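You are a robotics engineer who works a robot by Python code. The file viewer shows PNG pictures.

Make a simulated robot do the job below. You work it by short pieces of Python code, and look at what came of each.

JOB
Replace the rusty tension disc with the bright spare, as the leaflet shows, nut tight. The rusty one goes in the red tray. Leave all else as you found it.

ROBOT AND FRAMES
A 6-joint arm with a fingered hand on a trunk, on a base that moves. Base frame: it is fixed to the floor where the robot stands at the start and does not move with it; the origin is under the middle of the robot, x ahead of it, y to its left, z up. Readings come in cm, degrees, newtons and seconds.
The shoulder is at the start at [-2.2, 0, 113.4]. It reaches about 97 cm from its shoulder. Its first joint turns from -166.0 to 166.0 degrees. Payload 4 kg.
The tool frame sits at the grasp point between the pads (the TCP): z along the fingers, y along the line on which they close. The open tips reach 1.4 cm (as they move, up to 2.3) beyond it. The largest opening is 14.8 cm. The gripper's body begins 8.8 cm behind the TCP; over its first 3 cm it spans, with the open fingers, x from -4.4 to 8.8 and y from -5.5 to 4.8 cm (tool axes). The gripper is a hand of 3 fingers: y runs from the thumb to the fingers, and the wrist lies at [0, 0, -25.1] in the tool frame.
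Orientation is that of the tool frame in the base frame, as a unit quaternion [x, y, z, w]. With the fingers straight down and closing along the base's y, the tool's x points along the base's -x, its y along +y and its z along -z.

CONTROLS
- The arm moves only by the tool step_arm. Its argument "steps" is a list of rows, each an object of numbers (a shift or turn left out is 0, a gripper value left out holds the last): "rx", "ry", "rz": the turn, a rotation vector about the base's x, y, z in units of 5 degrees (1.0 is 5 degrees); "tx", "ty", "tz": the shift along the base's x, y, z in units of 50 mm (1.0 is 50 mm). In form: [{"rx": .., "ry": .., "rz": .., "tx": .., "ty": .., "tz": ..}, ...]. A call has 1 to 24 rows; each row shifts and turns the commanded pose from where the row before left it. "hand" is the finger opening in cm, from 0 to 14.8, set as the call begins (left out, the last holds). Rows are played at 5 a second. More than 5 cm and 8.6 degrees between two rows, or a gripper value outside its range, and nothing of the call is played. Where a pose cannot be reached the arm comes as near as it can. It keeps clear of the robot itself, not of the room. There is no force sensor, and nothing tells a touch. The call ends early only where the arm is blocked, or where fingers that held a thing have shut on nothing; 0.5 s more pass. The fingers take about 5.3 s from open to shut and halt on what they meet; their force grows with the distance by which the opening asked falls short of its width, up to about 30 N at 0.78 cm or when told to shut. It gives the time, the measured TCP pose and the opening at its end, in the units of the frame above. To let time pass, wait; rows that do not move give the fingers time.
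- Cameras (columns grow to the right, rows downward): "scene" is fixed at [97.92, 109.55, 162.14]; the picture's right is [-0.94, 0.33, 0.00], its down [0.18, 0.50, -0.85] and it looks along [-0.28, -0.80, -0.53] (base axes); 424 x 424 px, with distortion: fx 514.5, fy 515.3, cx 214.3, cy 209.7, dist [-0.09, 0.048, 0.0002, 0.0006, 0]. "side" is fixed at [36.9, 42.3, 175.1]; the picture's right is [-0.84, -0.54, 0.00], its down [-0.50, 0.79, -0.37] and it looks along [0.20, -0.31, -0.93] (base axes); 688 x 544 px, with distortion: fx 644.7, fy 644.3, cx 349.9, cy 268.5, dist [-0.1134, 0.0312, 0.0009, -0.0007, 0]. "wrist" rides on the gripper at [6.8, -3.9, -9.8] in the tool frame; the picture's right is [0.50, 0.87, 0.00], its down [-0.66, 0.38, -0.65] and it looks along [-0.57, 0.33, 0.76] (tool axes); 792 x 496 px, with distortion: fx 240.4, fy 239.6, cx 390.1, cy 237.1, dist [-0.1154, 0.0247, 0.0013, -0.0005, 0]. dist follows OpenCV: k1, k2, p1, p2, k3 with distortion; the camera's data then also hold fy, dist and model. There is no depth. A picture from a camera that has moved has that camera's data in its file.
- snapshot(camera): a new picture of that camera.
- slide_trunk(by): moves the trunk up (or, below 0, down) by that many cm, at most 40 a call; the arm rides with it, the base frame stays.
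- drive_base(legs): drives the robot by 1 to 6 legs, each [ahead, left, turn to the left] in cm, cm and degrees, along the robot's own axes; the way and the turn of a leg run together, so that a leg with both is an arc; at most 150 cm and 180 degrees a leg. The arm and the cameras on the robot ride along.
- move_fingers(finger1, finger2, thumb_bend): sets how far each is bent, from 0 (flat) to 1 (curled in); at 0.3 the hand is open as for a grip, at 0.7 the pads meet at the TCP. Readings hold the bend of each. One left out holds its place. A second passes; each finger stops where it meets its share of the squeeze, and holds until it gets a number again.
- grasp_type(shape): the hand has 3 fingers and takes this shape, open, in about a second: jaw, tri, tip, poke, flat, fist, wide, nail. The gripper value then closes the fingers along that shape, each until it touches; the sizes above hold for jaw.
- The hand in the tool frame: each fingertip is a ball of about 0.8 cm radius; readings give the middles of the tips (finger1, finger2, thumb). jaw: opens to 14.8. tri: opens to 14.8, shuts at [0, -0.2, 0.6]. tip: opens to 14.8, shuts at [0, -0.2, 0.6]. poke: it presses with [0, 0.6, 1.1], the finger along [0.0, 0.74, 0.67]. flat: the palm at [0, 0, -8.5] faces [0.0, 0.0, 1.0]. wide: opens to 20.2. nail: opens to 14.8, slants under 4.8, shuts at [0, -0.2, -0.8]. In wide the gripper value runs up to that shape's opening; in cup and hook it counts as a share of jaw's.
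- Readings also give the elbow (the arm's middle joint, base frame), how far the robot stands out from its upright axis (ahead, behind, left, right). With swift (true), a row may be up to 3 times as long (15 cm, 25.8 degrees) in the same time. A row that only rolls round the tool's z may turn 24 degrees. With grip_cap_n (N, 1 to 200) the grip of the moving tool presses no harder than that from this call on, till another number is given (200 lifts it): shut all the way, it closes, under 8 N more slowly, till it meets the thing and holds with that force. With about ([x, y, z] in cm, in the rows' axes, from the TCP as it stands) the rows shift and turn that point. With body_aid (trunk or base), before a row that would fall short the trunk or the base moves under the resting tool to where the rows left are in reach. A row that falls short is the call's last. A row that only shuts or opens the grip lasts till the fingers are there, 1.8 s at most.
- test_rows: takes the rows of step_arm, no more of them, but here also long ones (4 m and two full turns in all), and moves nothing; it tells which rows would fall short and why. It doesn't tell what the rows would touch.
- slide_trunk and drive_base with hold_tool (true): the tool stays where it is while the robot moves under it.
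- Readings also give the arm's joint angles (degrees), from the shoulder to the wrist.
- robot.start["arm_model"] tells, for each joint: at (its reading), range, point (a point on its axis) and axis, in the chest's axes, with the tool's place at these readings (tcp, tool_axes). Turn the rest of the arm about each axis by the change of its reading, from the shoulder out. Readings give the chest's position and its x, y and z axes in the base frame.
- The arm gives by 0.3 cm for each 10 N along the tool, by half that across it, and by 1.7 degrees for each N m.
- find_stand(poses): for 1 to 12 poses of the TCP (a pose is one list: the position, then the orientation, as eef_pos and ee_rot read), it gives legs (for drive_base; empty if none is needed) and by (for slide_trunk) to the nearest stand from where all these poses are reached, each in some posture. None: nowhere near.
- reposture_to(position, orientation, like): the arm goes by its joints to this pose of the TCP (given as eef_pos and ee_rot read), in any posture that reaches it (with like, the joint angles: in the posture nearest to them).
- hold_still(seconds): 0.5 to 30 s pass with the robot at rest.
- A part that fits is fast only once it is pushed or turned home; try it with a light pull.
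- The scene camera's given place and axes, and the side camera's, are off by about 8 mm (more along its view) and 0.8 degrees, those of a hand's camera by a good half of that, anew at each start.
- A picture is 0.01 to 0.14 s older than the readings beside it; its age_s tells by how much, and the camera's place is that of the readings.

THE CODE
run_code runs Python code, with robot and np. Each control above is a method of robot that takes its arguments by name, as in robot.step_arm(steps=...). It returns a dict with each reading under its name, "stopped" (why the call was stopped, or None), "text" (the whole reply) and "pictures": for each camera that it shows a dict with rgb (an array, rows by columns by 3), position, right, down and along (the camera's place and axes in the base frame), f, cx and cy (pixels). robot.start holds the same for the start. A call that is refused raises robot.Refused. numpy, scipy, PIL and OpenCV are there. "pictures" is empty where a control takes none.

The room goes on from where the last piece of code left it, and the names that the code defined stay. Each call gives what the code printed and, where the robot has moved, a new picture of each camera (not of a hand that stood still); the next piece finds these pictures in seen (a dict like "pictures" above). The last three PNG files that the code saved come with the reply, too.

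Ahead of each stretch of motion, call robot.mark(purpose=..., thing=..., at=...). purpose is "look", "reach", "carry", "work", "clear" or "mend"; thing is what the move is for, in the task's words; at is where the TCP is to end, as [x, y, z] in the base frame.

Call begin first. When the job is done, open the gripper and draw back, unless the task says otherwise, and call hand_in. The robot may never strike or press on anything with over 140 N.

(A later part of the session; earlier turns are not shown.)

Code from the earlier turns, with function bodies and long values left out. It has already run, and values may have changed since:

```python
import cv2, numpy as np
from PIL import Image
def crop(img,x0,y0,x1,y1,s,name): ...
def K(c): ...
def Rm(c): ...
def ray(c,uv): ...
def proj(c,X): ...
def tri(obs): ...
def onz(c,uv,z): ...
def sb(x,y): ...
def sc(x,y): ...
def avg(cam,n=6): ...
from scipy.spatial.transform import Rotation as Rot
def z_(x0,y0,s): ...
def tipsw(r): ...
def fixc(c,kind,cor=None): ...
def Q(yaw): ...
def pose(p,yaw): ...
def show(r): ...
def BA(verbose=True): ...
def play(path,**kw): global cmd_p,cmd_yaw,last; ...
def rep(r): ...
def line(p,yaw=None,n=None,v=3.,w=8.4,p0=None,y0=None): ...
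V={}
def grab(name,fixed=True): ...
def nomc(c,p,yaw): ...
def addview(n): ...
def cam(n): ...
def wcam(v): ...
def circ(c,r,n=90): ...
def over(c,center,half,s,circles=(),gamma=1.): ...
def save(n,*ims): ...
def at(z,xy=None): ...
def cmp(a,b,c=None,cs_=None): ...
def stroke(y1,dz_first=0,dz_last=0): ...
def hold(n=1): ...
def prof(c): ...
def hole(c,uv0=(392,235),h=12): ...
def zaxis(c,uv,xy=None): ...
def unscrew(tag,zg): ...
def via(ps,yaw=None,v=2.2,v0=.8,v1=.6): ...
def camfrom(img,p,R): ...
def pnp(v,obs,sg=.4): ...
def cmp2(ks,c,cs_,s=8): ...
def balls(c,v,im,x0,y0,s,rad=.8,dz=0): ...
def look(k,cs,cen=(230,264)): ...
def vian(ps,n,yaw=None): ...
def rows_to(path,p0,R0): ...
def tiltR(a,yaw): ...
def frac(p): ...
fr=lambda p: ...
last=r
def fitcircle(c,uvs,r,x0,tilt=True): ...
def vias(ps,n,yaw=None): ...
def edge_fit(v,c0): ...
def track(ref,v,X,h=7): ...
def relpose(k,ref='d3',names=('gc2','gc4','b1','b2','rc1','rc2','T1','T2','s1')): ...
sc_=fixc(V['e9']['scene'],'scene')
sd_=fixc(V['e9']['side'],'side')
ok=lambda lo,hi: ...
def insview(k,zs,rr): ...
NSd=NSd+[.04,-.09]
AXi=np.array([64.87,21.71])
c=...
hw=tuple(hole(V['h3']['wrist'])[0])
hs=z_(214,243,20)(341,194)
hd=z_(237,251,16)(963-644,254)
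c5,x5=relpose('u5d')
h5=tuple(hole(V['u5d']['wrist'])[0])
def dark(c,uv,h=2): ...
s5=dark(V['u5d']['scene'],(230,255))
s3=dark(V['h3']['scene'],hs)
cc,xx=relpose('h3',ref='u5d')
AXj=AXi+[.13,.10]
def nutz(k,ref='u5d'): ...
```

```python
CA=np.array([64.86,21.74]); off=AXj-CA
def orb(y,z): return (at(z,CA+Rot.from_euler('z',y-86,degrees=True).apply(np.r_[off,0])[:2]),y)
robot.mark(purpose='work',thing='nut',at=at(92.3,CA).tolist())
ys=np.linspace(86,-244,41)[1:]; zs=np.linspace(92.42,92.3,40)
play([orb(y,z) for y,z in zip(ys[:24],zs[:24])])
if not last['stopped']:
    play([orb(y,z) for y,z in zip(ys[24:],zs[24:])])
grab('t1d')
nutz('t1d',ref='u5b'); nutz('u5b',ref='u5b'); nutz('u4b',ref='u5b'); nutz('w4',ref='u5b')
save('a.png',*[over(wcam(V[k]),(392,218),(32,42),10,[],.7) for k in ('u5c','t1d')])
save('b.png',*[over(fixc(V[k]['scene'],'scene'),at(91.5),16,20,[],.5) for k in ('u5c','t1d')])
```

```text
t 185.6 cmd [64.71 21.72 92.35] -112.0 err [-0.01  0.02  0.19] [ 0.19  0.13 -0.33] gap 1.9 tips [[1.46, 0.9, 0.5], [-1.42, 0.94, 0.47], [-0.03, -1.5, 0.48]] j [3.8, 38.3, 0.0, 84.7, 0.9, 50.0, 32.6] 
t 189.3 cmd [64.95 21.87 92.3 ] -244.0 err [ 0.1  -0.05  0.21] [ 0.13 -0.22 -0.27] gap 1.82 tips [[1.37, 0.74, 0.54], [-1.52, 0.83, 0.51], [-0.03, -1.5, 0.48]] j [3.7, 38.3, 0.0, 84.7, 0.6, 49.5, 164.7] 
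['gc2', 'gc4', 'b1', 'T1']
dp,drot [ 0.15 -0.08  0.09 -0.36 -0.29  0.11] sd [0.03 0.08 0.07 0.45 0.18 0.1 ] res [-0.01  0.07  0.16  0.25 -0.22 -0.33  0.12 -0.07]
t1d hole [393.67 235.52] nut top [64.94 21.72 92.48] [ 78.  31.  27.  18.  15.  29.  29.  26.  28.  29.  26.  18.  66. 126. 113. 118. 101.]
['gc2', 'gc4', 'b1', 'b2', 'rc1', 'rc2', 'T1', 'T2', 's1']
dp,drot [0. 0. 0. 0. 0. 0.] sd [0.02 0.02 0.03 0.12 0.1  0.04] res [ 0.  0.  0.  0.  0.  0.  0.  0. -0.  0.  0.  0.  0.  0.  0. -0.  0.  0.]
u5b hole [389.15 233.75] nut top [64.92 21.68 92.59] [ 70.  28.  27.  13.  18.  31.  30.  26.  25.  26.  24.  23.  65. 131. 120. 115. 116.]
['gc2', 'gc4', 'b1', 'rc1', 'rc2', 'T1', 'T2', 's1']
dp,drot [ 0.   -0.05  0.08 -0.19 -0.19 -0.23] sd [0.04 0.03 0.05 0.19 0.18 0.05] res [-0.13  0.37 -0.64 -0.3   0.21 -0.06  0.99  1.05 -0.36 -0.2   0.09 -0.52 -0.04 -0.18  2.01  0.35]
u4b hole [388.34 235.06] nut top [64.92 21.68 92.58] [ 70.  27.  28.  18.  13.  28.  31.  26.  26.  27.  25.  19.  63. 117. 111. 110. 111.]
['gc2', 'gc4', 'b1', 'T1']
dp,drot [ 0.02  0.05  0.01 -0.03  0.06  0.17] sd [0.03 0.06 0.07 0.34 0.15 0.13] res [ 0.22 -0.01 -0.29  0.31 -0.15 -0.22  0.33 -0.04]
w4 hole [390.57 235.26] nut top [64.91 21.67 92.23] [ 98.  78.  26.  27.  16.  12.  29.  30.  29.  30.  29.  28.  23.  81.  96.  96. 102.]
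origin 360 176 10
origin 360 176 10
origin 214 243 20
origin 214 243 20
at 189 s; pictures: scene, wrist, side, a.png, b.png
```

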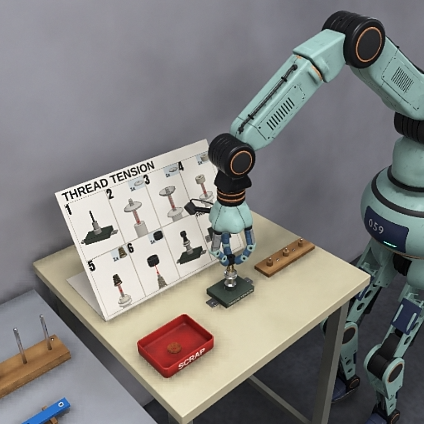

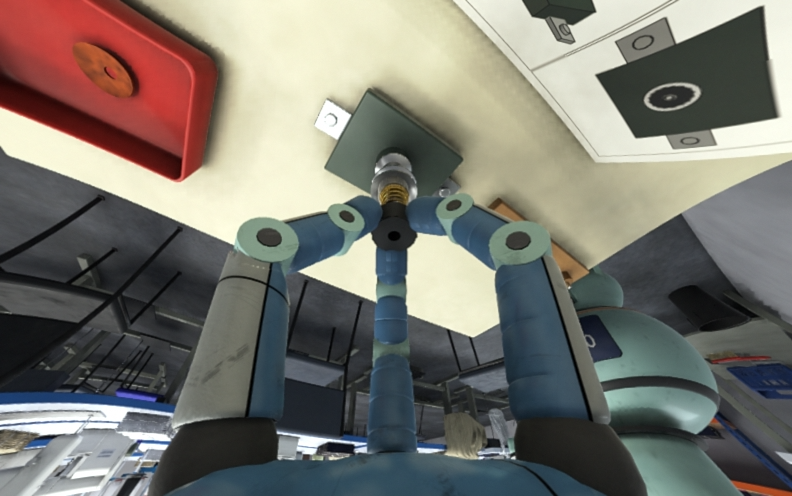

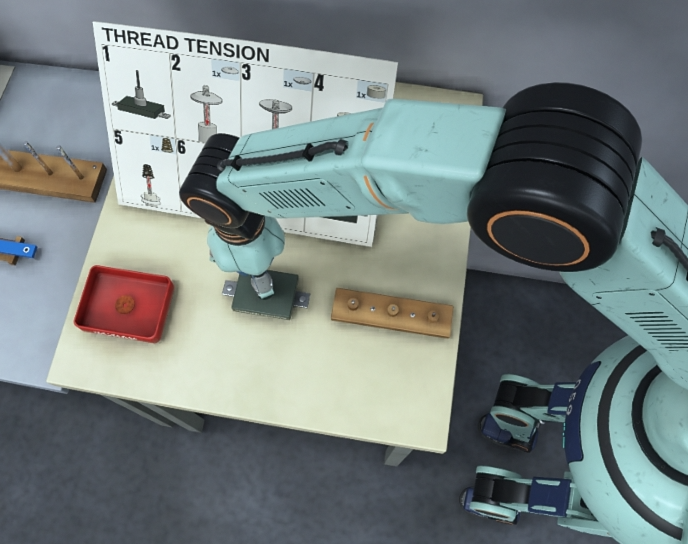

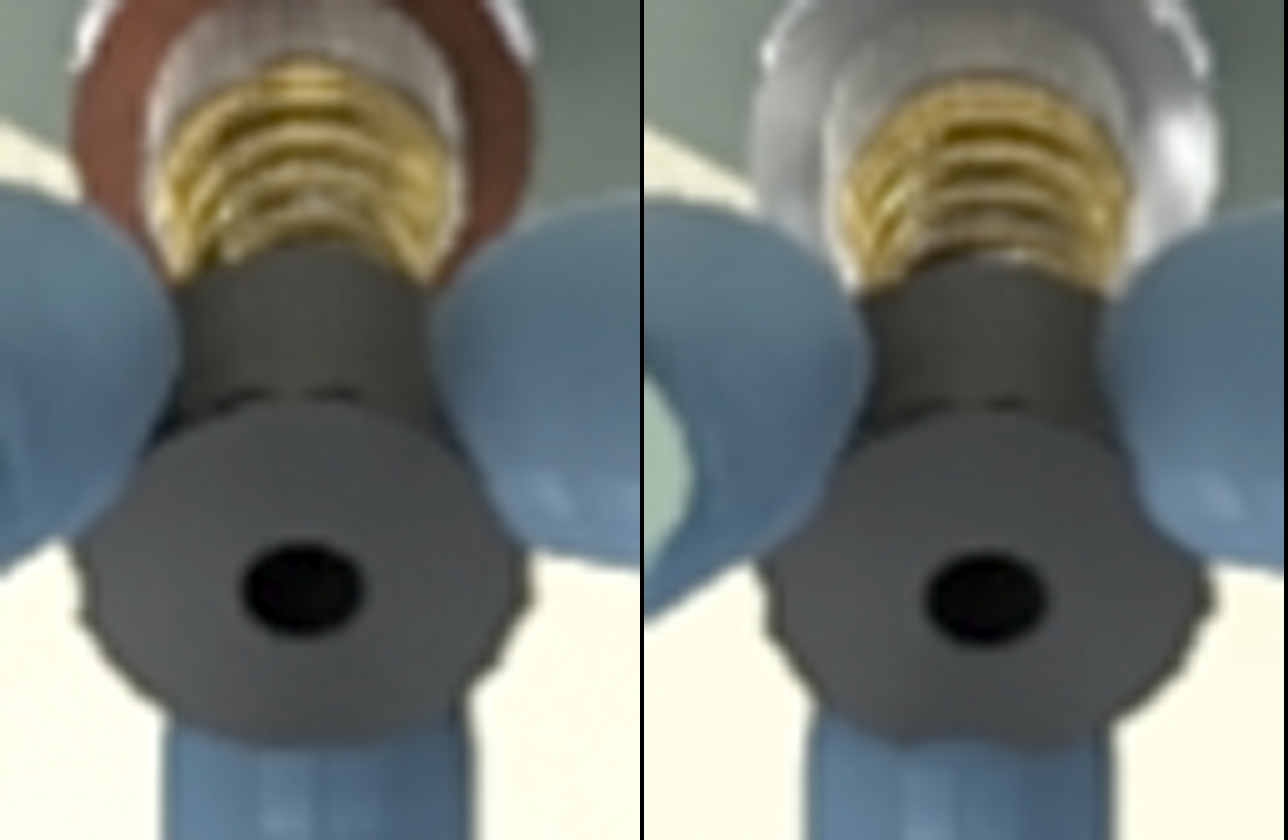

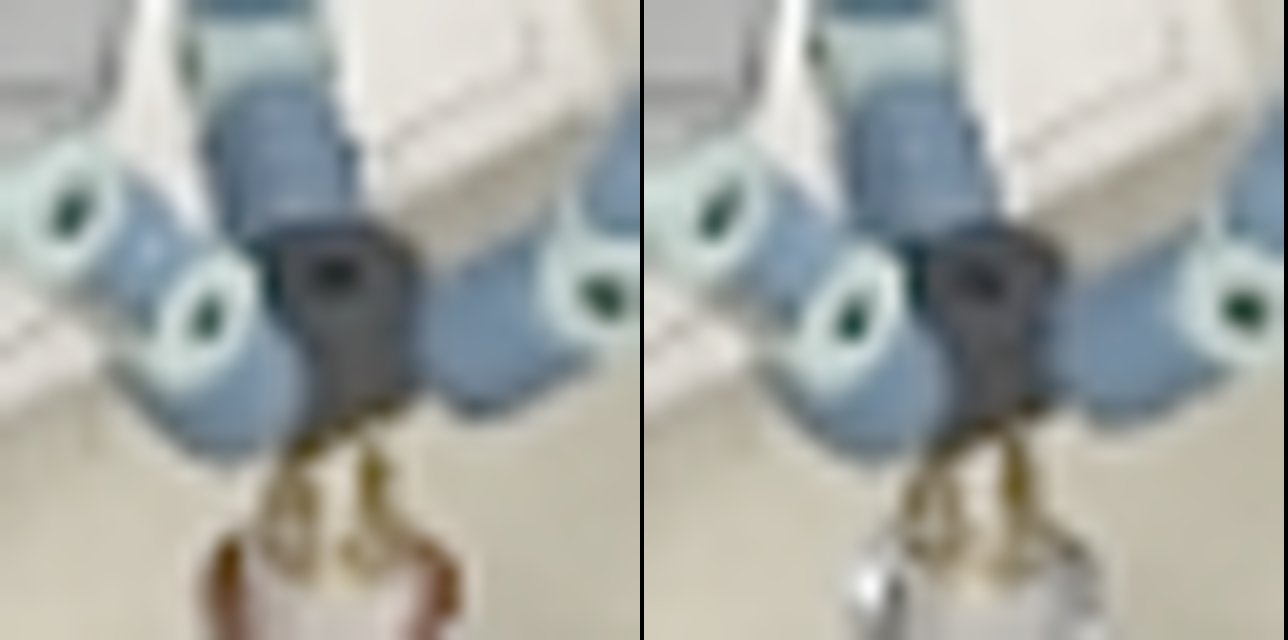

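```python
def screw(tag,zg,cap=15,y1=-244,turn=True):
    robot.mark(purpose='work',thing='nut',at=at(zg-.1,CA).tolist())
    play(hold(),hand=3.0); grab(tag+'a')
    pth=stroke(86); play([(at(zg,CA),y) for _,y in pth]); grab(tag+'b')
    play(hold(),hand=0,grip_cap_n=cap); grab(tag+'c')
    if turn: play(stroke(y1,dz_first=-.07)); grab(tag+'d')
    nutz(tag+'b')
    if turn: print(prof(V[tag+'d']['scene']).round())
screw('t2',92.45)
if not last['stopped']: screw('t3',92.34)
save('a.png',*[over(wcam(V[k]),(392,218),(32,42),10,[],.6) for k in ('t3c','t3d')])
save('b.png',*[over(fixc(V[k]['scene'],'scene'),at(91.5),16,20,[],.5) for k in ('w10','t3d')])
```

```text
t 190.6 cmd [64.95 21.87 92.3 ] -244.0 err [-0.1  -0.06  0.04] [ 0.13 -0.22 -0.27] gap 3.09 tips [[1.91, 1.24, 0.44], [-1.97, 1.05, 0.61], [-0.04, -2.28, 0.58]] j [3.7, 38.4, 0.0, 84.7, 0.5, 49.5, 164.7] 
t 194.2 cmd [64.86 21.74 92.45] 86.0 err [-0.05 -0.06  0.12] [-0.01 -0.16  0.19] gap 3.1 tips [[1.91, 1.24, 0.44], [-1.82, 1.18, 0.64], [-0.04, -2.28, 0.58]] j [3.8, 38.2, 0.0, 84.7, 0.6, 49.7, -165.5] 
t 195.6 cmd [64.86 21.74 92.45] 86.0 err [-0.01 -0.04  0.07] [ 0.08 -0.08  0.19] gap 1.8 tips [[1.38, 0.79, 0.5], [-1.52, 0.89, 0.45], [0.03, -1.51, 0.68]] j [3.8, 38.3, 0.0, 84.7, 0.6, 49.7, -165.5] 
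t 199.2 cmd [64.86 21.74 92.38] -244.0 err [0.03 0.09 0.01] [ 0.04 -0.16 -0.42] gap 1.68 tips [[1.34, 0.92, 0.48], [-1.42, 0.91, 0.58], [0.03, -1.51, 0.68]] j [3.7, 38.5, 0.0, 84.5, 0.6, 49.7, 164.8] 
['gc2', 'gc4', 'b1', 'b2', 'rc1', 'rc2', 'T2']
dp,drot [ 0.06 -0.07  0.12  0.   -0.31 -0.01] sd [0.05 0.03 0.04 0.21 0.26 0.07] res [-0.15  0.    0.04  0.19 -0.06 -0.1   0.07 -0.17  0.08 -0.17  0.04  0.2  -0.03  0.07]
t2b hole [391.75 233.48] nut top [64.87 21.64 92.62] [ 59.  28.  29.  18.  15.  29.  31.  29.  28.  28.  26.  20.  61. 130. 112. 127. 110.]
[ 76.  54.  24.  20.   9.  24.  29.  28.  34.  37.  34.  25.  54. 117. 102. 112.  95.]
t 200.3 cmd [64.86 21.74 92.38] -244.0 err [-0.05  0.09  0.03] [-0.06 -0.1   0.09] gap 3.11 tips [[1.92, 1.22, 0.6], [-1.99, 1.23, 0.57], [0.05, -2.48, 0.58]] j [3.7, 38.3, 0.0, 84.8, 0.5, 49.7, 164.6] 
t 203.9 cmd [64.86 21.74 92.34] 86.0 err [-0.03 -0.07  0.09] [-0.08  0.08  0.03] gap 3.09 tips [[2.05, 1.29, 0.58], [-1.99, 1.23, 0.57], [0.04, -2.22, 0.59]] j [3.8, 38.4, 0.0, 84.5, 0.5, 50.1, -165.4] 
t 205.1 cmd [64.86 21.74 92.34] 86.0 err [-0.04 -0.1   0.05] [ 0.01  0.16 -0.13] gap 1.63 tips [[1.41, 0.83, 0.47], [-1.43, 0.93, 0.54], [0.06, -1.62, 0.58]] j [3.8, 38.5, 0.0, 84.5, 0.5, 50.0, -165.3] 
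t 208.8 cmd [64.86 21.74 92.27] -244.0 err [-0.06  0.05 -0.08] [ 0.32  0.07 -0.17] gap 1.68 tips [[1.3, 0.82, 0.55], [-1.52, 0.74, 0.62], [0.06, -1.62, 0.58]] j [4.0, 38.5, 0.0, 84.6, 1.1, 49.8, 164.2] 
['gc2', 'gc4', 'b1', 'b2', 'rc1', 'rc2', 'T2']
dp,drot [ 0.05 -0.11  0.16 -0.09  0.06  0.02] sd [0.05 0.03 0.04 0.21 0.24 0.07] res [-0.04 -0.1   0.13  0.11 -0.14 -0.16 -0.16 -0.2  -0.04  0.15  0.17  0.11  0.1   0.17]
t3b hole [391.04 233.72] nut top [64.88 21.64 92.53] [ 59.  43.  25.  22.  10.  26.  31.  28.  29.  29.  27.  22.  52. 121. 105. 126. 106.]
[ 77.  72.  23.  24.   8.  21.  29.  27.  26.  28.  27.  21.  42. 129. 109. 119. 100.]
origin 360 176 10
origin 360 176 10
origin 214 243 20
origin 214 243 20
at 209 s; pictures: scene, wrist, side, a.png, b.png
```

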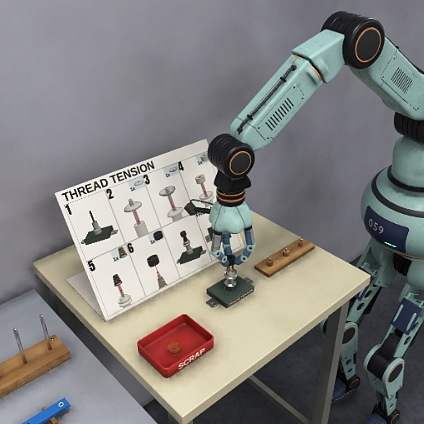

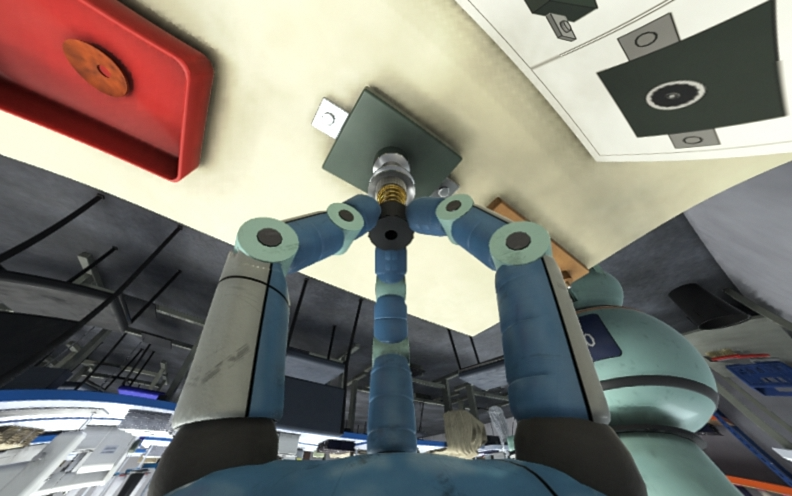

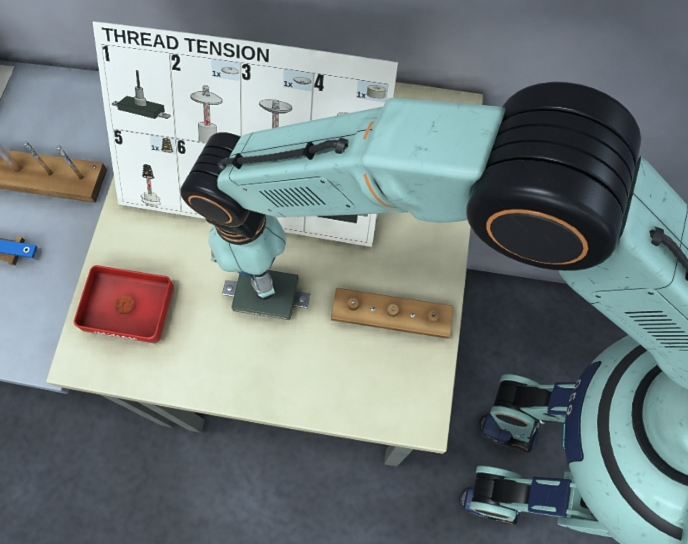

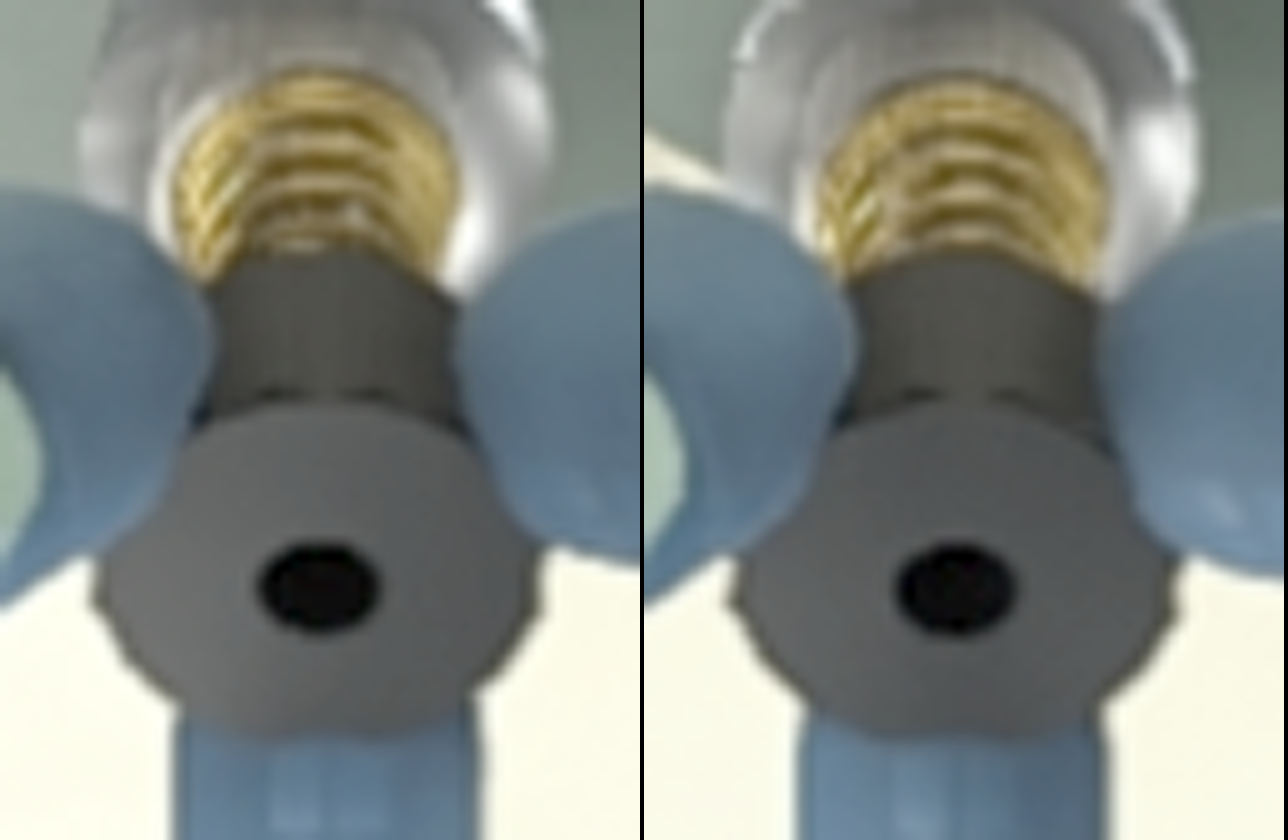

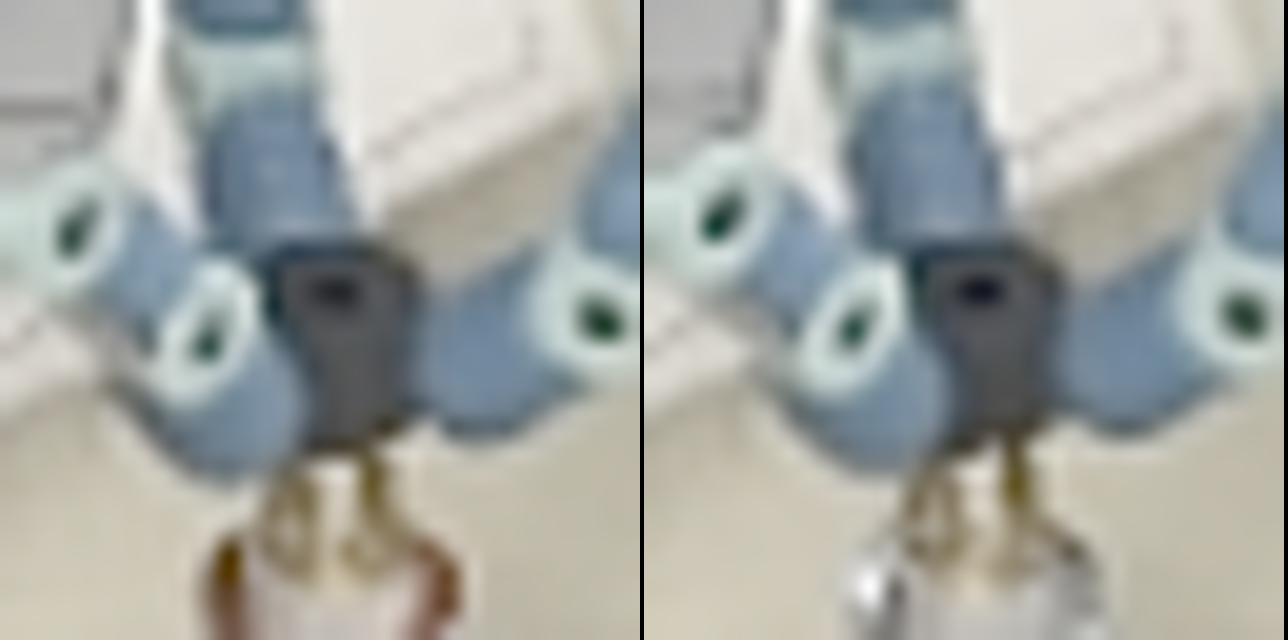

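```python
screw('t4',92.22)
if not last['stopped']: screw('t5',92.12,cap=20,turn=False)
save('a.png',*[over(wcam(V[k]),(392,228),(27,30),8,[],.6) for k in ('t4c','t4d','t5c')])
save('b.png',*[over(fixc(V[k]['scene'],'scene'),at(91.5),16,20,[],.5) for k in ('w4','t5a')])
nutz('t5a',ref='u5b'); nutz('w4',ref='u5b'); nutz('w9',ref='u5b')
```

```text
t 209.7 cmd [64.86 21.74 92.27] -244.0 err [0.08 0.08 0.18] [ 0.32  0.07 -0.01] gap 2.95 tips [[1.95, 1.14, 0.69], [-2.03, 1.11, 0.6], [-0.01, -2.27, 0.65]] j [3.9, 38.5, 0.0, 84.5, 1.0, 49.9, 164.1] 
t 213.4 cmd [64.86 21.74 92.22] 86.0 err [ 0.04 -0.1   0.16] [ 0.07 -0.25  0.27] gap 2.96 tips [[2.0, 1.09, 0.62], [-2.03, 1.11, 0.6], [-0.01, -2.27, 0.65]] j [3.8, 38.4, 0.0, 84.9, 0.7, 49.4, -165.9] 
t 214.5 cmd [64.86 21.74 92.22] 86.0 err [-0.07 -0.09  0.12] [ 0.07 -0.25 -0.05] gap 1.73 tips [[1.32, 0.77, 0.61], [-1.5, 0.79, 0.68], [-0.01, -1.62, 0.59]] j [3.8, 38.4, 0.0, 84.9, 0.7, 49.4, -165.7] 
t 218.1 cmd [64.86 21.74 92.15] -244.0 err [-0.04 -0.06  0.04] [ 0.07 -0.32 -0.27] gap 1.71 tips [[1.32, 0.77, 0.61], [-1.5, 0.79, 0.68], [0.07, -1.64, 0.48]] j [3.9, 38.5, 0.0, 84.9, 0.8, 49.2, 164.5] 
['gc2', 'gc4', 'b1', 'b2', 'rc1', 'rc2', 'T2']
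dp,drot [ 0.04 -0.11  0.14  0.11 -0.2   0.29] sd [0.05 0.03 0.04 0.22 0.26 0.07] res [ 0.03 -0.06  0.07  0.23 -0.19 -0.04  0.03 -0.51 -0.13  0.34  0.13 -0.13  0.05  0.16]
t4b hole [390.82 234.36] nut top [64.89 21.64 92.44] [ 51.  50.  24.  26.   9.  21.  31.  29.  26.  26.  26.  21.  44. 123. 105. 125. 106.]
[ 79.  86.  25.  25.  14.  15.  27.  27.  26.  29.  29.  24.  19. 122. 111. 117. 100.]
t 219.1 cmd [64.86 21.74 92.15] -244.0 err [-0.1   0.08  0.06] [ 0.04 -0.16 -0.17] gap 3.13 tips [[2.02, 1.18, 0.6], [-2.06, 1.12, 0.59], [0.01, -2.28, 0.63]] j [3.8, 38.4, 0.0, 84.9, 0.8, 49.3, 164.4] 
t 222.7 cmd [64.86 21.74 92.12] 86.0 err [-0.09  0.06  0.04] [ 0.23 -0.25  0.35] gap 3.21 tips [[2.02, 1.18, 0.6], [-2.06, 1.12, 0.59], [0.03, -2.25, 0.51]] j [3.8, 38.4, 0.0, 85.0, 0.7, 49.2, -166.0] 
t 224.0 cmd [64.86 21.74 92.12] 86.0 err [-0.01  0.03  0.05] [ 0.23 -0.25  0.03] gap 1.92 tips [[1.35, 0.74, 0.53], [-1.48, 0.83, 0.53], [0.05, -1.62, 0.51]] j [3.8, 38.4, 0.0, 85.1, 0.8, 49.1, -165.7] 
['gc2', 'gc4', 'b1', 'b2', 'rc1', 'rc2', 'T2']
dp,drot [ 0.08 -0.11  0.11  0.2  -0.21  0.2 ] sd [0.05 0.03 0.04 0.23 0.28 0.07] res [ 0.01  0.05  0.11 -0.03 -0.08 -0.06 -0.08 -0.41 -0.18  0.67  0.16 -0.08  0.02  0.16]
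t5b hole [391.33 234.95] nut top [64.9  21.65 92.34] [ 48.  57.  23.  26.  14.  15.  29.  28.  27.  28.  28.  26.  21. 119. 112. 127. 106.]
origin 365 198 8
origin 365 198 8
origin 365 198 8
origin 214 243 20
origin 214 243 20
['gc2', 'gc4', 'b1', 'rc1', 'T1', 'T2', 's1']
dp,drot [ 0.09 -0.03  0.33 -0.58 -0.3   0.12] sd [0.05 0.04 0.1  0.33 0.32 0.06] res [-0.07  0.16 -1.32 -0.8   0.09 -0.31  0.65  1.58 -0.36 -0.95 -0.02  0.06  0.65  1.14]
t5a hole [390.8 233.6] nut top [64.94 21.71 92.51] [ 90.  78.  20.  26.  14.  16.  30.  29.  27.  26.  27.  24.  21. 118. 106. 120. 107.]
['gc2', 'gc4', 'b1', 'T1']
dp,drot [ 0.02  0.05  0.01 -0.03  0.06  0.17] sd [0.03 0.06 0.07 0.34 0.15 0.13] res [ 0.22 -0.01 -0.29  0.31 -0.15 -0.22  0.33 -0.04]
w4 hole [390.57 235.26] nut top [64.91 21.67 92.23] [ 98.  78.  26.  27.  16.  12.  29.  30.  29.  30.  29.  28.  23.  81.  96.  96. 102.]
['gc2', 'gc4', 'b1', 'rc1', 'T1', 'T2', 's1']
dp,drot [ 0.08  0.02  0.2  -0.49  0.03 -0.4 ] sd [0.04 0.04 0.06 0.22 0.2  0.06] res [-0.3   0.24 -0.57 -0.68  0.25  0.06  0.48  1.19  1.17 -0.55 -0.04 -0.32  0.04  0.34]
w9 hole [390.36 234.14] nut top [64.92 21.68 92.45] [ 92.  76.  22.  26.  12.  19.  29.  29.  27.  28.  27.  25.  21. 109. 107. 105. 108.]
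at 224 s; pictures: scene, wrist, side, a.png, b.png
```

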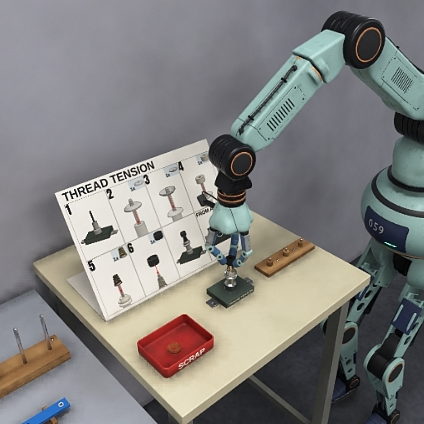

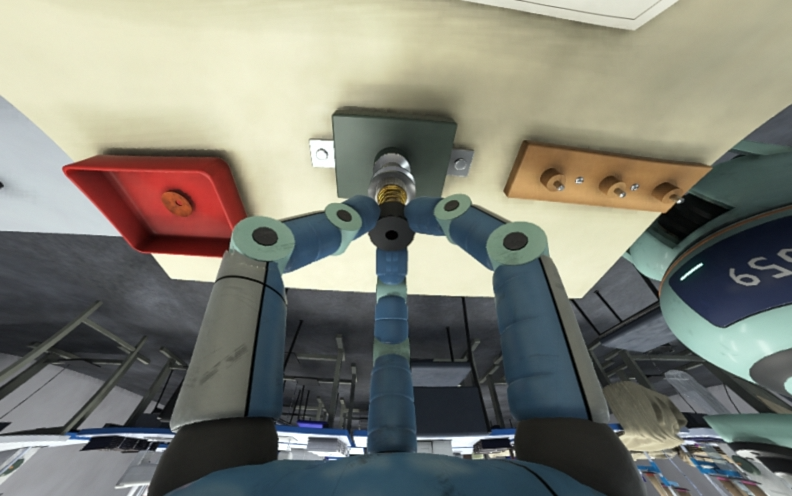

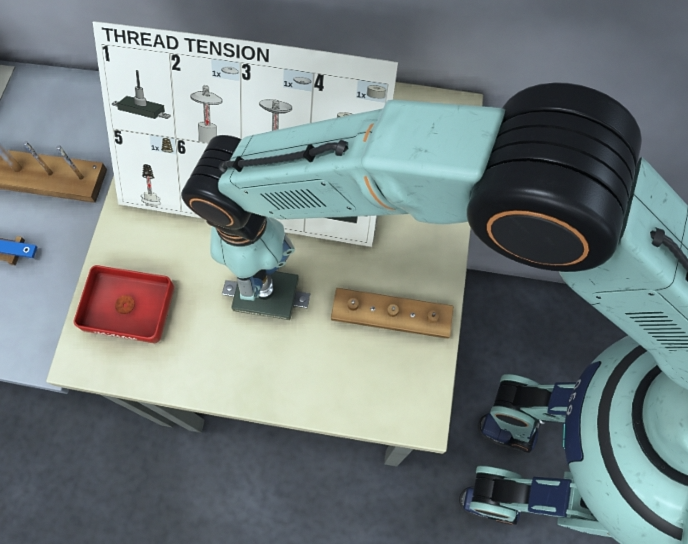

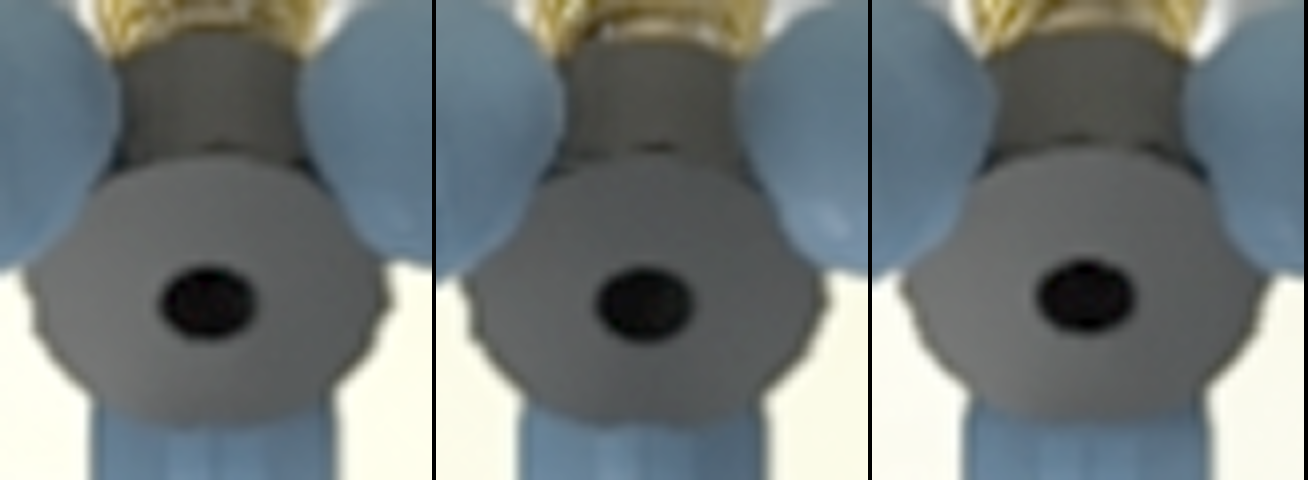

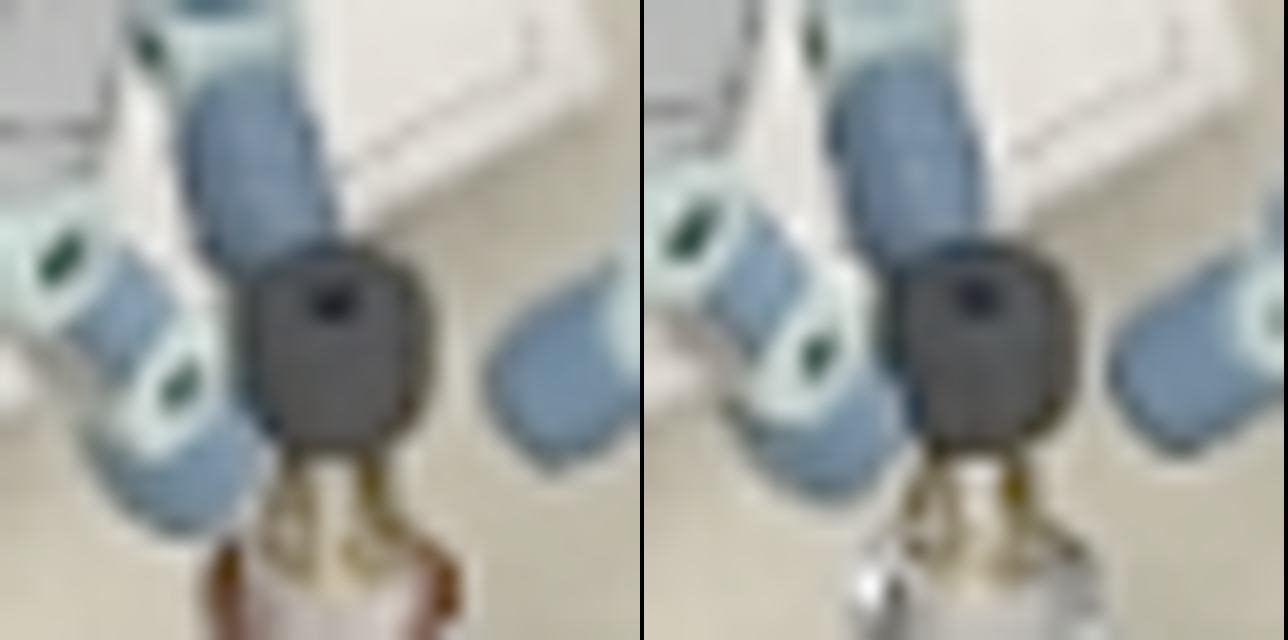

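```python
def strip(k):
    c=wcam(V[k]); uv=hole(V[k]['wrist'])[0]; X=zaxis(c,uv,V[k]['p'][:2])
    az=np.radians(V[k]['yaw']+210+np.arange(-150,150,.25)); rr=np.linspace(.95,1.35,80)
    Pp=X+np.stack([np.outer(rr,np.cos(az)),np.outer(rr,np.sin(az)),np.zeros((80,len(az)))],-1)
    m=proj(c,Pp.reshape(-1,3)).reshape(80,-1,2).astype(np.float32)
    im=cv2.remap(c['rgb'],m[...,0],m[...,1],cv2.INTER_CUBIC).astype(float)
    im=np.clip(im/np.median(im[55:,520:680])*.25,0,1)**.6*255; im[:4,::120]=[255,0,0]
    return im.astype(np.uint8)
def strips(ks): Image.fromarray(np.vstack([strip(k) for k in ks])).save('a.png')
robot.mark(purpose='work',thing='nut',at=at(92.05,CA).tolist())
play(line(at(92.05,CA),78,n=1)+line(at(92.05,CA),-54,n=9,p0=at(92.05,CA),y0=78)); grab('t5d')
print(prof(V['t5d']['scene']).round())
strips(['t4c','t4d','t5b','t5c','t5d'])
```

```text
t 226.4 cmd [64.86 21.74 92.05] -54.0 err [-0.03  0.    0.04] [-0.1   0.31 -0.16] gap 1.88 tips [[1.4, 0.82, 0.48], [-1.47, 0.8, 0.54], [-0.02, -1.48, 0.43]] j [3.8, 38.8, 0.0, 84.5, 0.7, 49.8, -25.5] 
[144. 136.  28.  15.  13.  11.  22.  22.  37.  55.  61.  60.  44.  98. 110. 126. 122.]
at 226 s; pictures: scene, wrist, side, a.png
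```

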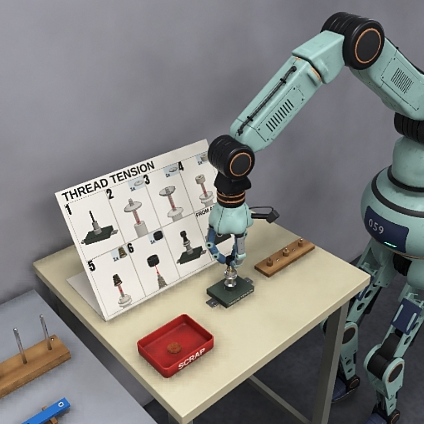

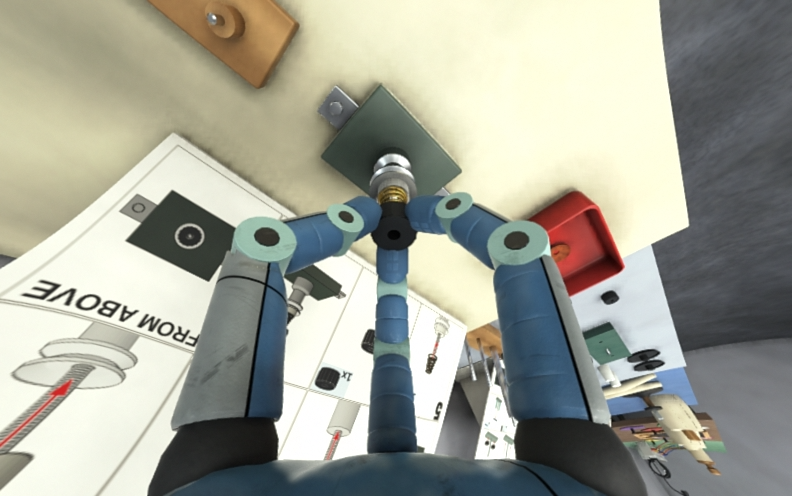

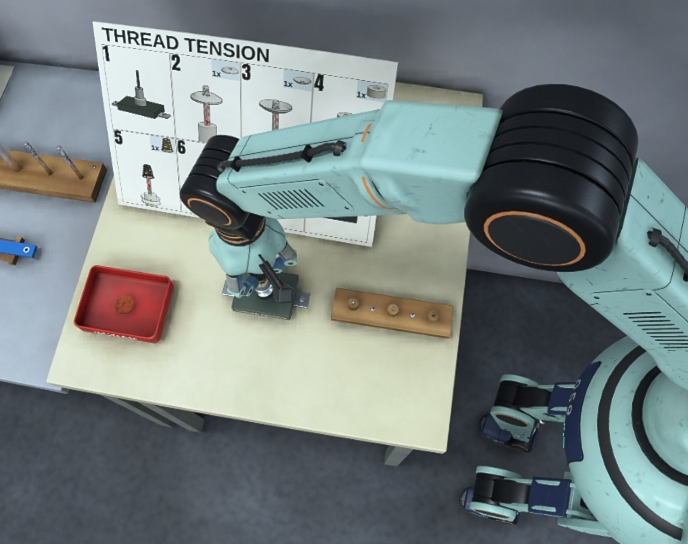

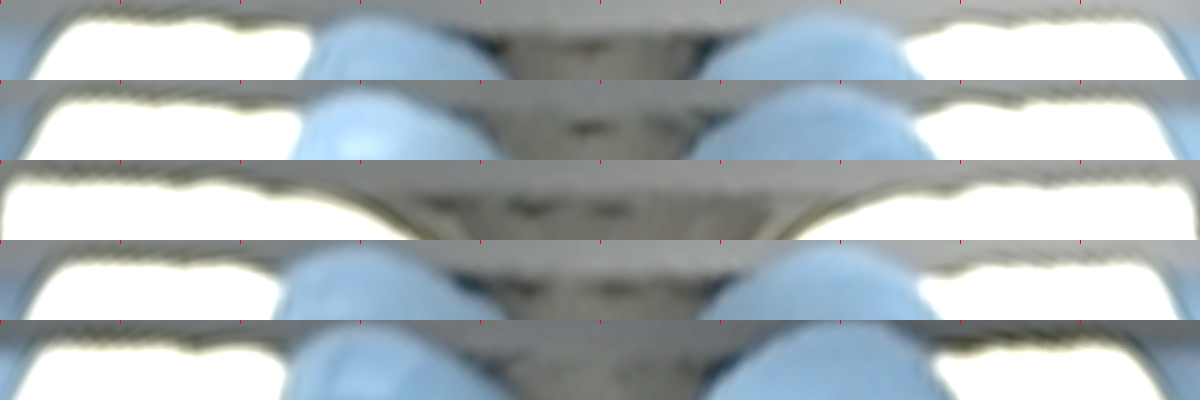

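```python
robot.mark(purpose='work',thing='nut',at=[64.86,21.74,92.05])
play(stroke(-155)); grab('t5e')
print(prof(V['t5e']['scene']).round())
strips(['t5c','t5d','t5e'])
```

```text
t 228.1 cmd [64.86 21.74 92.05] -155.0 err [-0.01  0.08  0.08] [0.34 0.07 0.07] gap 1.74 tips [[1.4, 0.82, 0.48], [-1.34, 0.82, 0.66], [-0.03, -1.66, 0.54]] j [3.8, 38.7, 0.0, 84.5, 1.0, 49.8, 75.0] 
[ 52.  52.  27.  21.  15.   9.  23.  24.  25.  24.  25.  24.  20.  81. 113. 124. 101.]
at 228 s; pictures: scene, wrist, side, a.png
```

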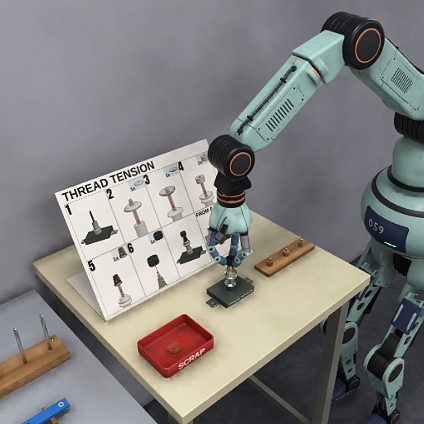

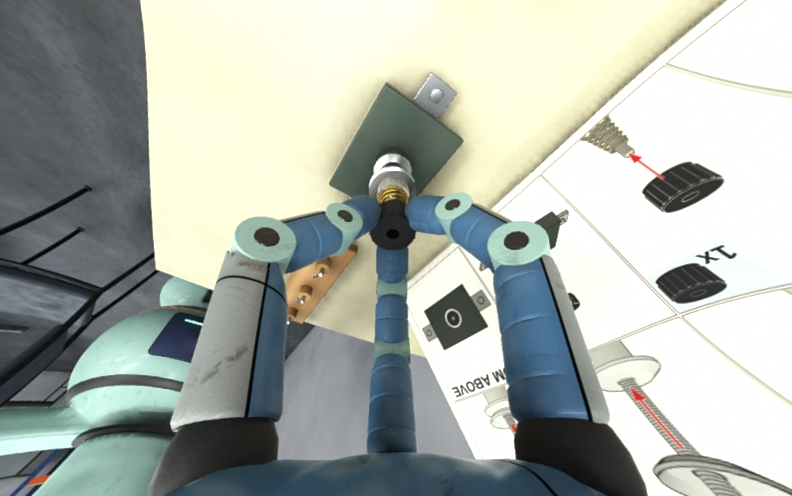

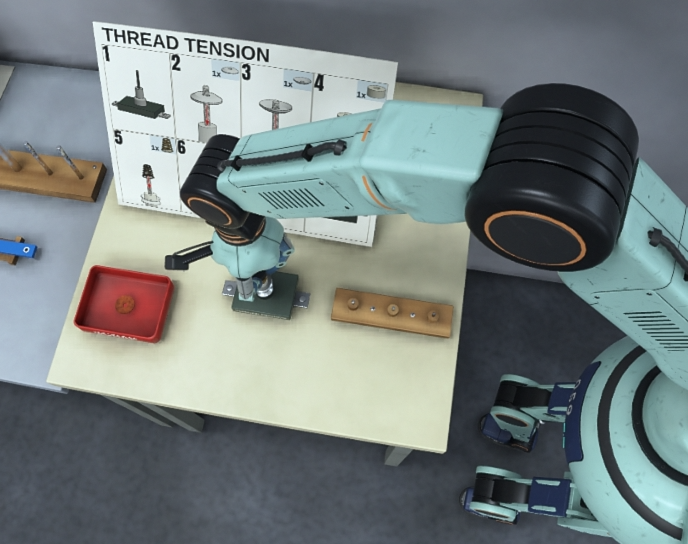

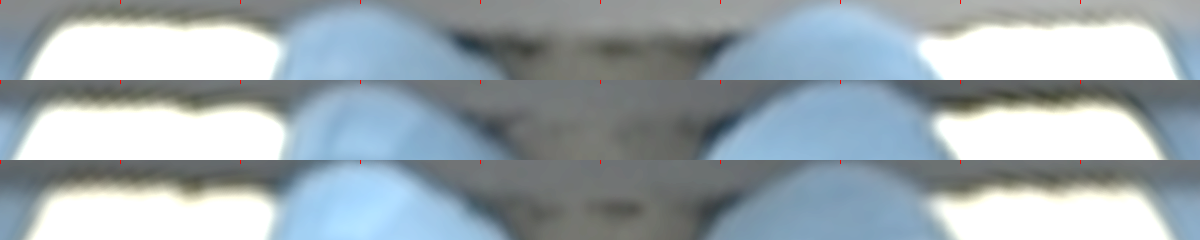

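```python
play(stroke(-189)); grab('t5f')
print(prof(V['t5f']['scene']).round())
strips(['t5c','t5d','t5e','t5f'])
def crop(k,cam,c,h,s,g=1):
    im=V[k][cam]['rgb'][c[1]-h:c[1]+h,c[0]-h:c[0]+h]
    im=cv2.resize(im,None,fx=s,fy=s,interpolation=cv2.INTER_CUBIC)
    return ((im/255.)**g*255).astype(np.uint8)
Image.fromarray(np.hstack([crop(k,'wrist',(393,212),45,5,.5) for k in ['t5d','t5e','t5f']])).save('b.png')
```

```text
t 229.2 cmd [64.86 21.74 92.05] -189.0 err [-0.01  0.07  0.06] [0.36 0.2  0.05] gap 1.83 tips [[1.4, 0.82, 0.48], [-1.34, 0.82, 0.66], [-0.03, -1.66, 0.54]] j [4.0, 38.7, 0.0, 84.6, 1.2, 49.7, 108.9] 
[163. 159. 102.  62.  83. 101. 105.  90.  88. 101. 114.  90.  59.  49.  46.  95. 119.]
at 229 s; pictures: scene, wrist, side, a.png, b.png
```

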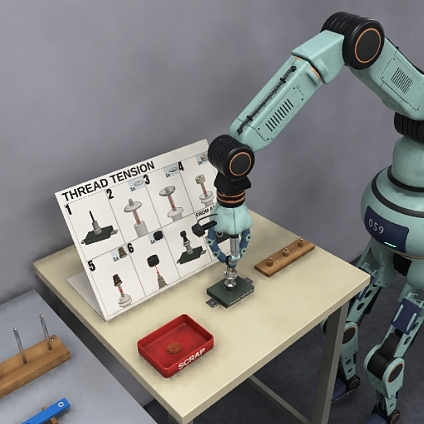

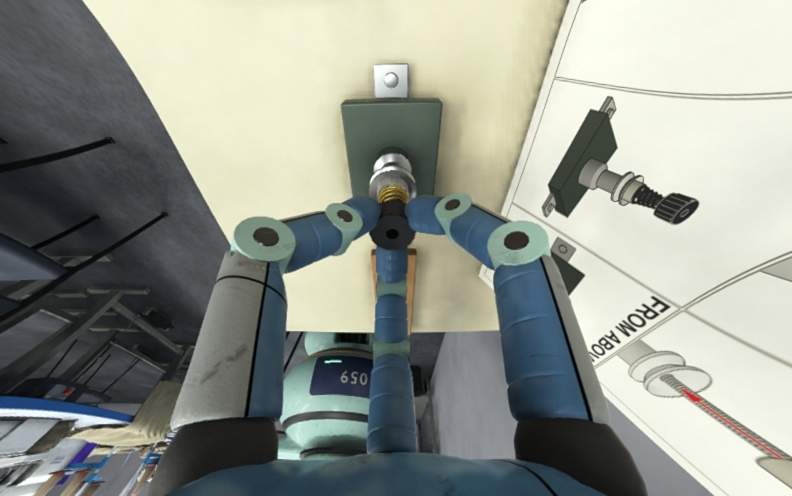

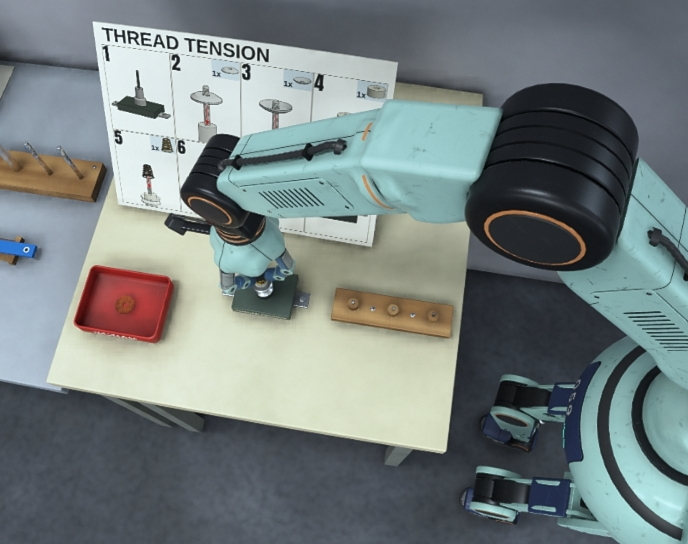

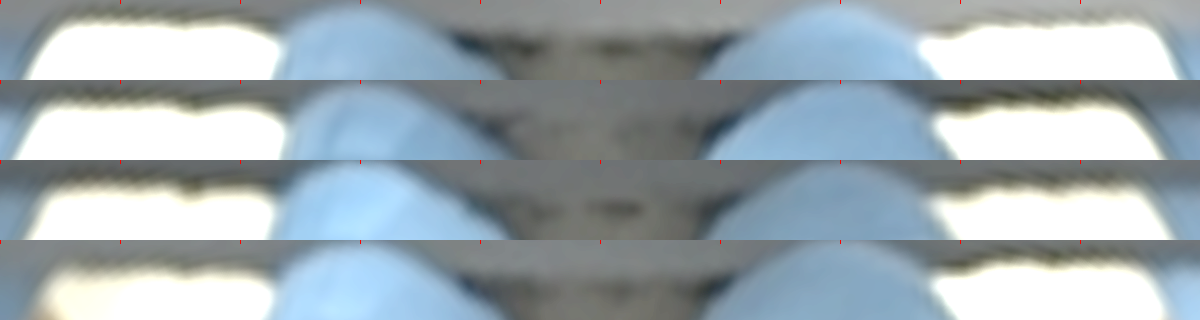

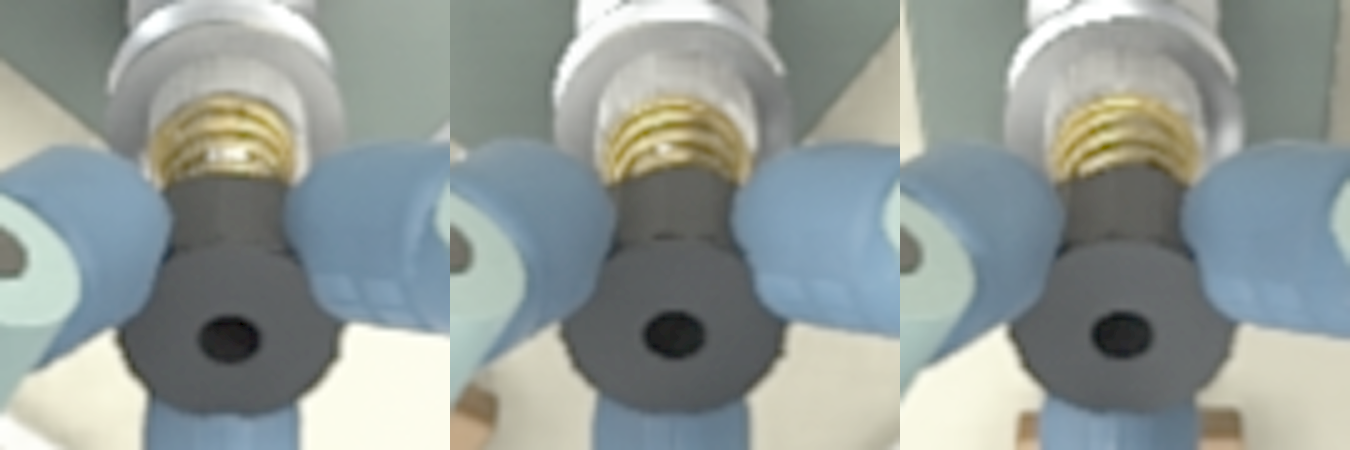

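```python
for k in ['w2','w3','w4','w5','w6','w7','w8','w9','w10','w11','u3a','u3b','u3c','u3d','u4a','u4b','u4c','u4d','u5a','u5b','u5c','u5d','h4','t1d','t2a','t2b','t2c','t2d','t3a','t3b','t3c','t3d','t4a','t4b','t4c','t4d','t5a','t5b','t5c','t5d','t5e','t5f']:
    try:
        h=hole(V[k]['wrist'])
        X=zaxis(wcam(V[k]),h[0],V[k]['p'][:2])
        print(k,np.round(V[k]['p'],2),round(V[k]['yaw'],1),np.round(h[0],2),np.round(X,3))
    except Exception as e: print(k,e)
```

```text
w2 [59.  18.5 99.5] -118.0 [394.17 242.3 ] [ 59.16  18.51 100.2 ]
w3 [65.  21.7 95.5] -242.0 [401.27 229.57] [64.76 21.23 95.28]
w4 [64.86 21.63 92.  ] -242.0 [390.57 235.26] [64.86 21.64 92.18]
w5 [64.86 21.63 92.  ] -242.0 [392.46 236.02] [64.82 21.56 92.24]
w6 [64.86 21.63 92.  ] 84 [394.9  235.06] [64.68 21.54 92.17]
w7 [64.86 21.63 92.3 ] 84.0 [394.76 234.43] [64.68 21.54 92.42]
w8 [64.86 21.63 92.3 ] 84.0 [391.04 232.91] [64.84 21.62 92.3 ]
w9 [64.86 21.63 92.2 ] -244.0 [390.36 234.14] [64.87 21.64 92.29]
w10 [64.86 21.63 92.2 ] -244.0 [390.85 235.45] [64.86 21.62 92.39]
w11 [64.86 21.63 92.55] 86.0 [391.04 236.1 ] [64.85 21.62 92.79]
u3a [64.86 21.63 92.55] 86.0 [389.51 230.96] [64.91 21.66 92.39]
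u3b [64.86 21.63 92.3 ] -244.0 [389.11 234.01] [64.9  21.7  92.38]
u3c [64.86 21.63 92.3 ] -244.0 [389.7  233.93] [64.89 21.67 92.38]
u3d [64.86 21.63 92.65] 86.0 [389.53 233.83] [64.91 21.66 92.72]
u4a [64.86 21.63 92.65] 86.0 [391.51 231.29] [64.83 21.61 92.52]
u4b [64.86 21.63 92.35] -244.0 [388.34 235.06] [64.93 21.73 92.51]
u4c [64.86 21.63 92.35] -244.0 [389.05 235.3 ] [64.91 21.7  92.53]
u4d [64.86 21.63 92.7 ] 86.0 [389.31 234.86] [64.92 21.66 92.85]
u5a [64.86 21.63 92.7 ] 86.0 [390.98 232.1 ] [64.85 21.62 92.63]
u5b [64.86 21.63 92.5 ] -244.0 [389.15 233.75] [64.9  21.7  92.56]
u5c [64.86 21.63 92.5 ] -244.0 [389.77 234.53] [64.89 21.67 92.62]
u5d [64.86 21.63 92.85] 86.0 [389.79 235.42] [64.9  21.65 93.04]
h4 [65.   21.81 92.52] 86.0 [394.87 235.42] [64.82 21.71 92.72]
t1d [64.95 21.87 92.3 ] -244.0 [393.67 235.52] [64.87 21.75 92.5 ]
t2a [64.95 21.87 92.3 ] -244.0 [392.83 235.78] [64.89 21.78 92.52]
t2b [64.86 21.74 92.45] 86.0 [391.75 233.48] [64.81 21.72 92.49]
t2c [64.86 21.74 92.45] 86.0 [392.82 234.27] [64.77 21.69 92.55]
t2d [64.86 21.74 92.38] -244.0 [393.79 233.92] [64.78 21.61 92.46]
t3a [64.86 21.74 92.38] -244.0 [390.81 232.82] [64.86 21.74 92.37]
t3b [64.86 21.74 92.34] 86.0 [391.04 233.72] [64.85 21.73 92.4 ]
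t3c [64.86 21.74 92.34] 86.0 [391.55 234.31] [64.82 21.72 92.44]
t3d [64.86 21.74 92.27] -244.0 [390.7  234.56] [64.86 21.74 92.39]
t4a [64.86 21.74 92.27] -244.0 [391.35 233.19] [64.84 21.71 92.29]
t4b [64.86 21.74 92.22] 86.0 [390.82 234.36] [64.86 21.74 92.33]
t4c [64.86 21.74 92.22] 86.0 [390.66 235.48] [64.86 21.74 92.41]
t4d [64.86 21.74 92.15] -244.0 [390.65 235.67] [64.86 21.74 92.36]
t5a [64.86 21.74 92.15] -244.0 [390.8 233.6] [64.86 21.74 92.2 ]
t5b [64.86 21.74 92.12] 86.0 [391.33 234.95] [64.83 21.73 92.27]
t5c [64.86 21.74 92.12] 86.0 [391.39 234.68] [64.83 21.73 92.25]
t5d [64.86 21.74 92.05] -54.0 [393.48 234.41] [64.91 21.87 92.17]
t5e [64.86 21.74 92.05] -155.0 [392.4  233.55] [64.93 21.69 92.1 ]
t5f [64.86 21.74 92.05] -189.0 [391.84 233.59] [64.88 21.69 92.1 ]
at 229 s; pictures: none, as the robot has not moved
```

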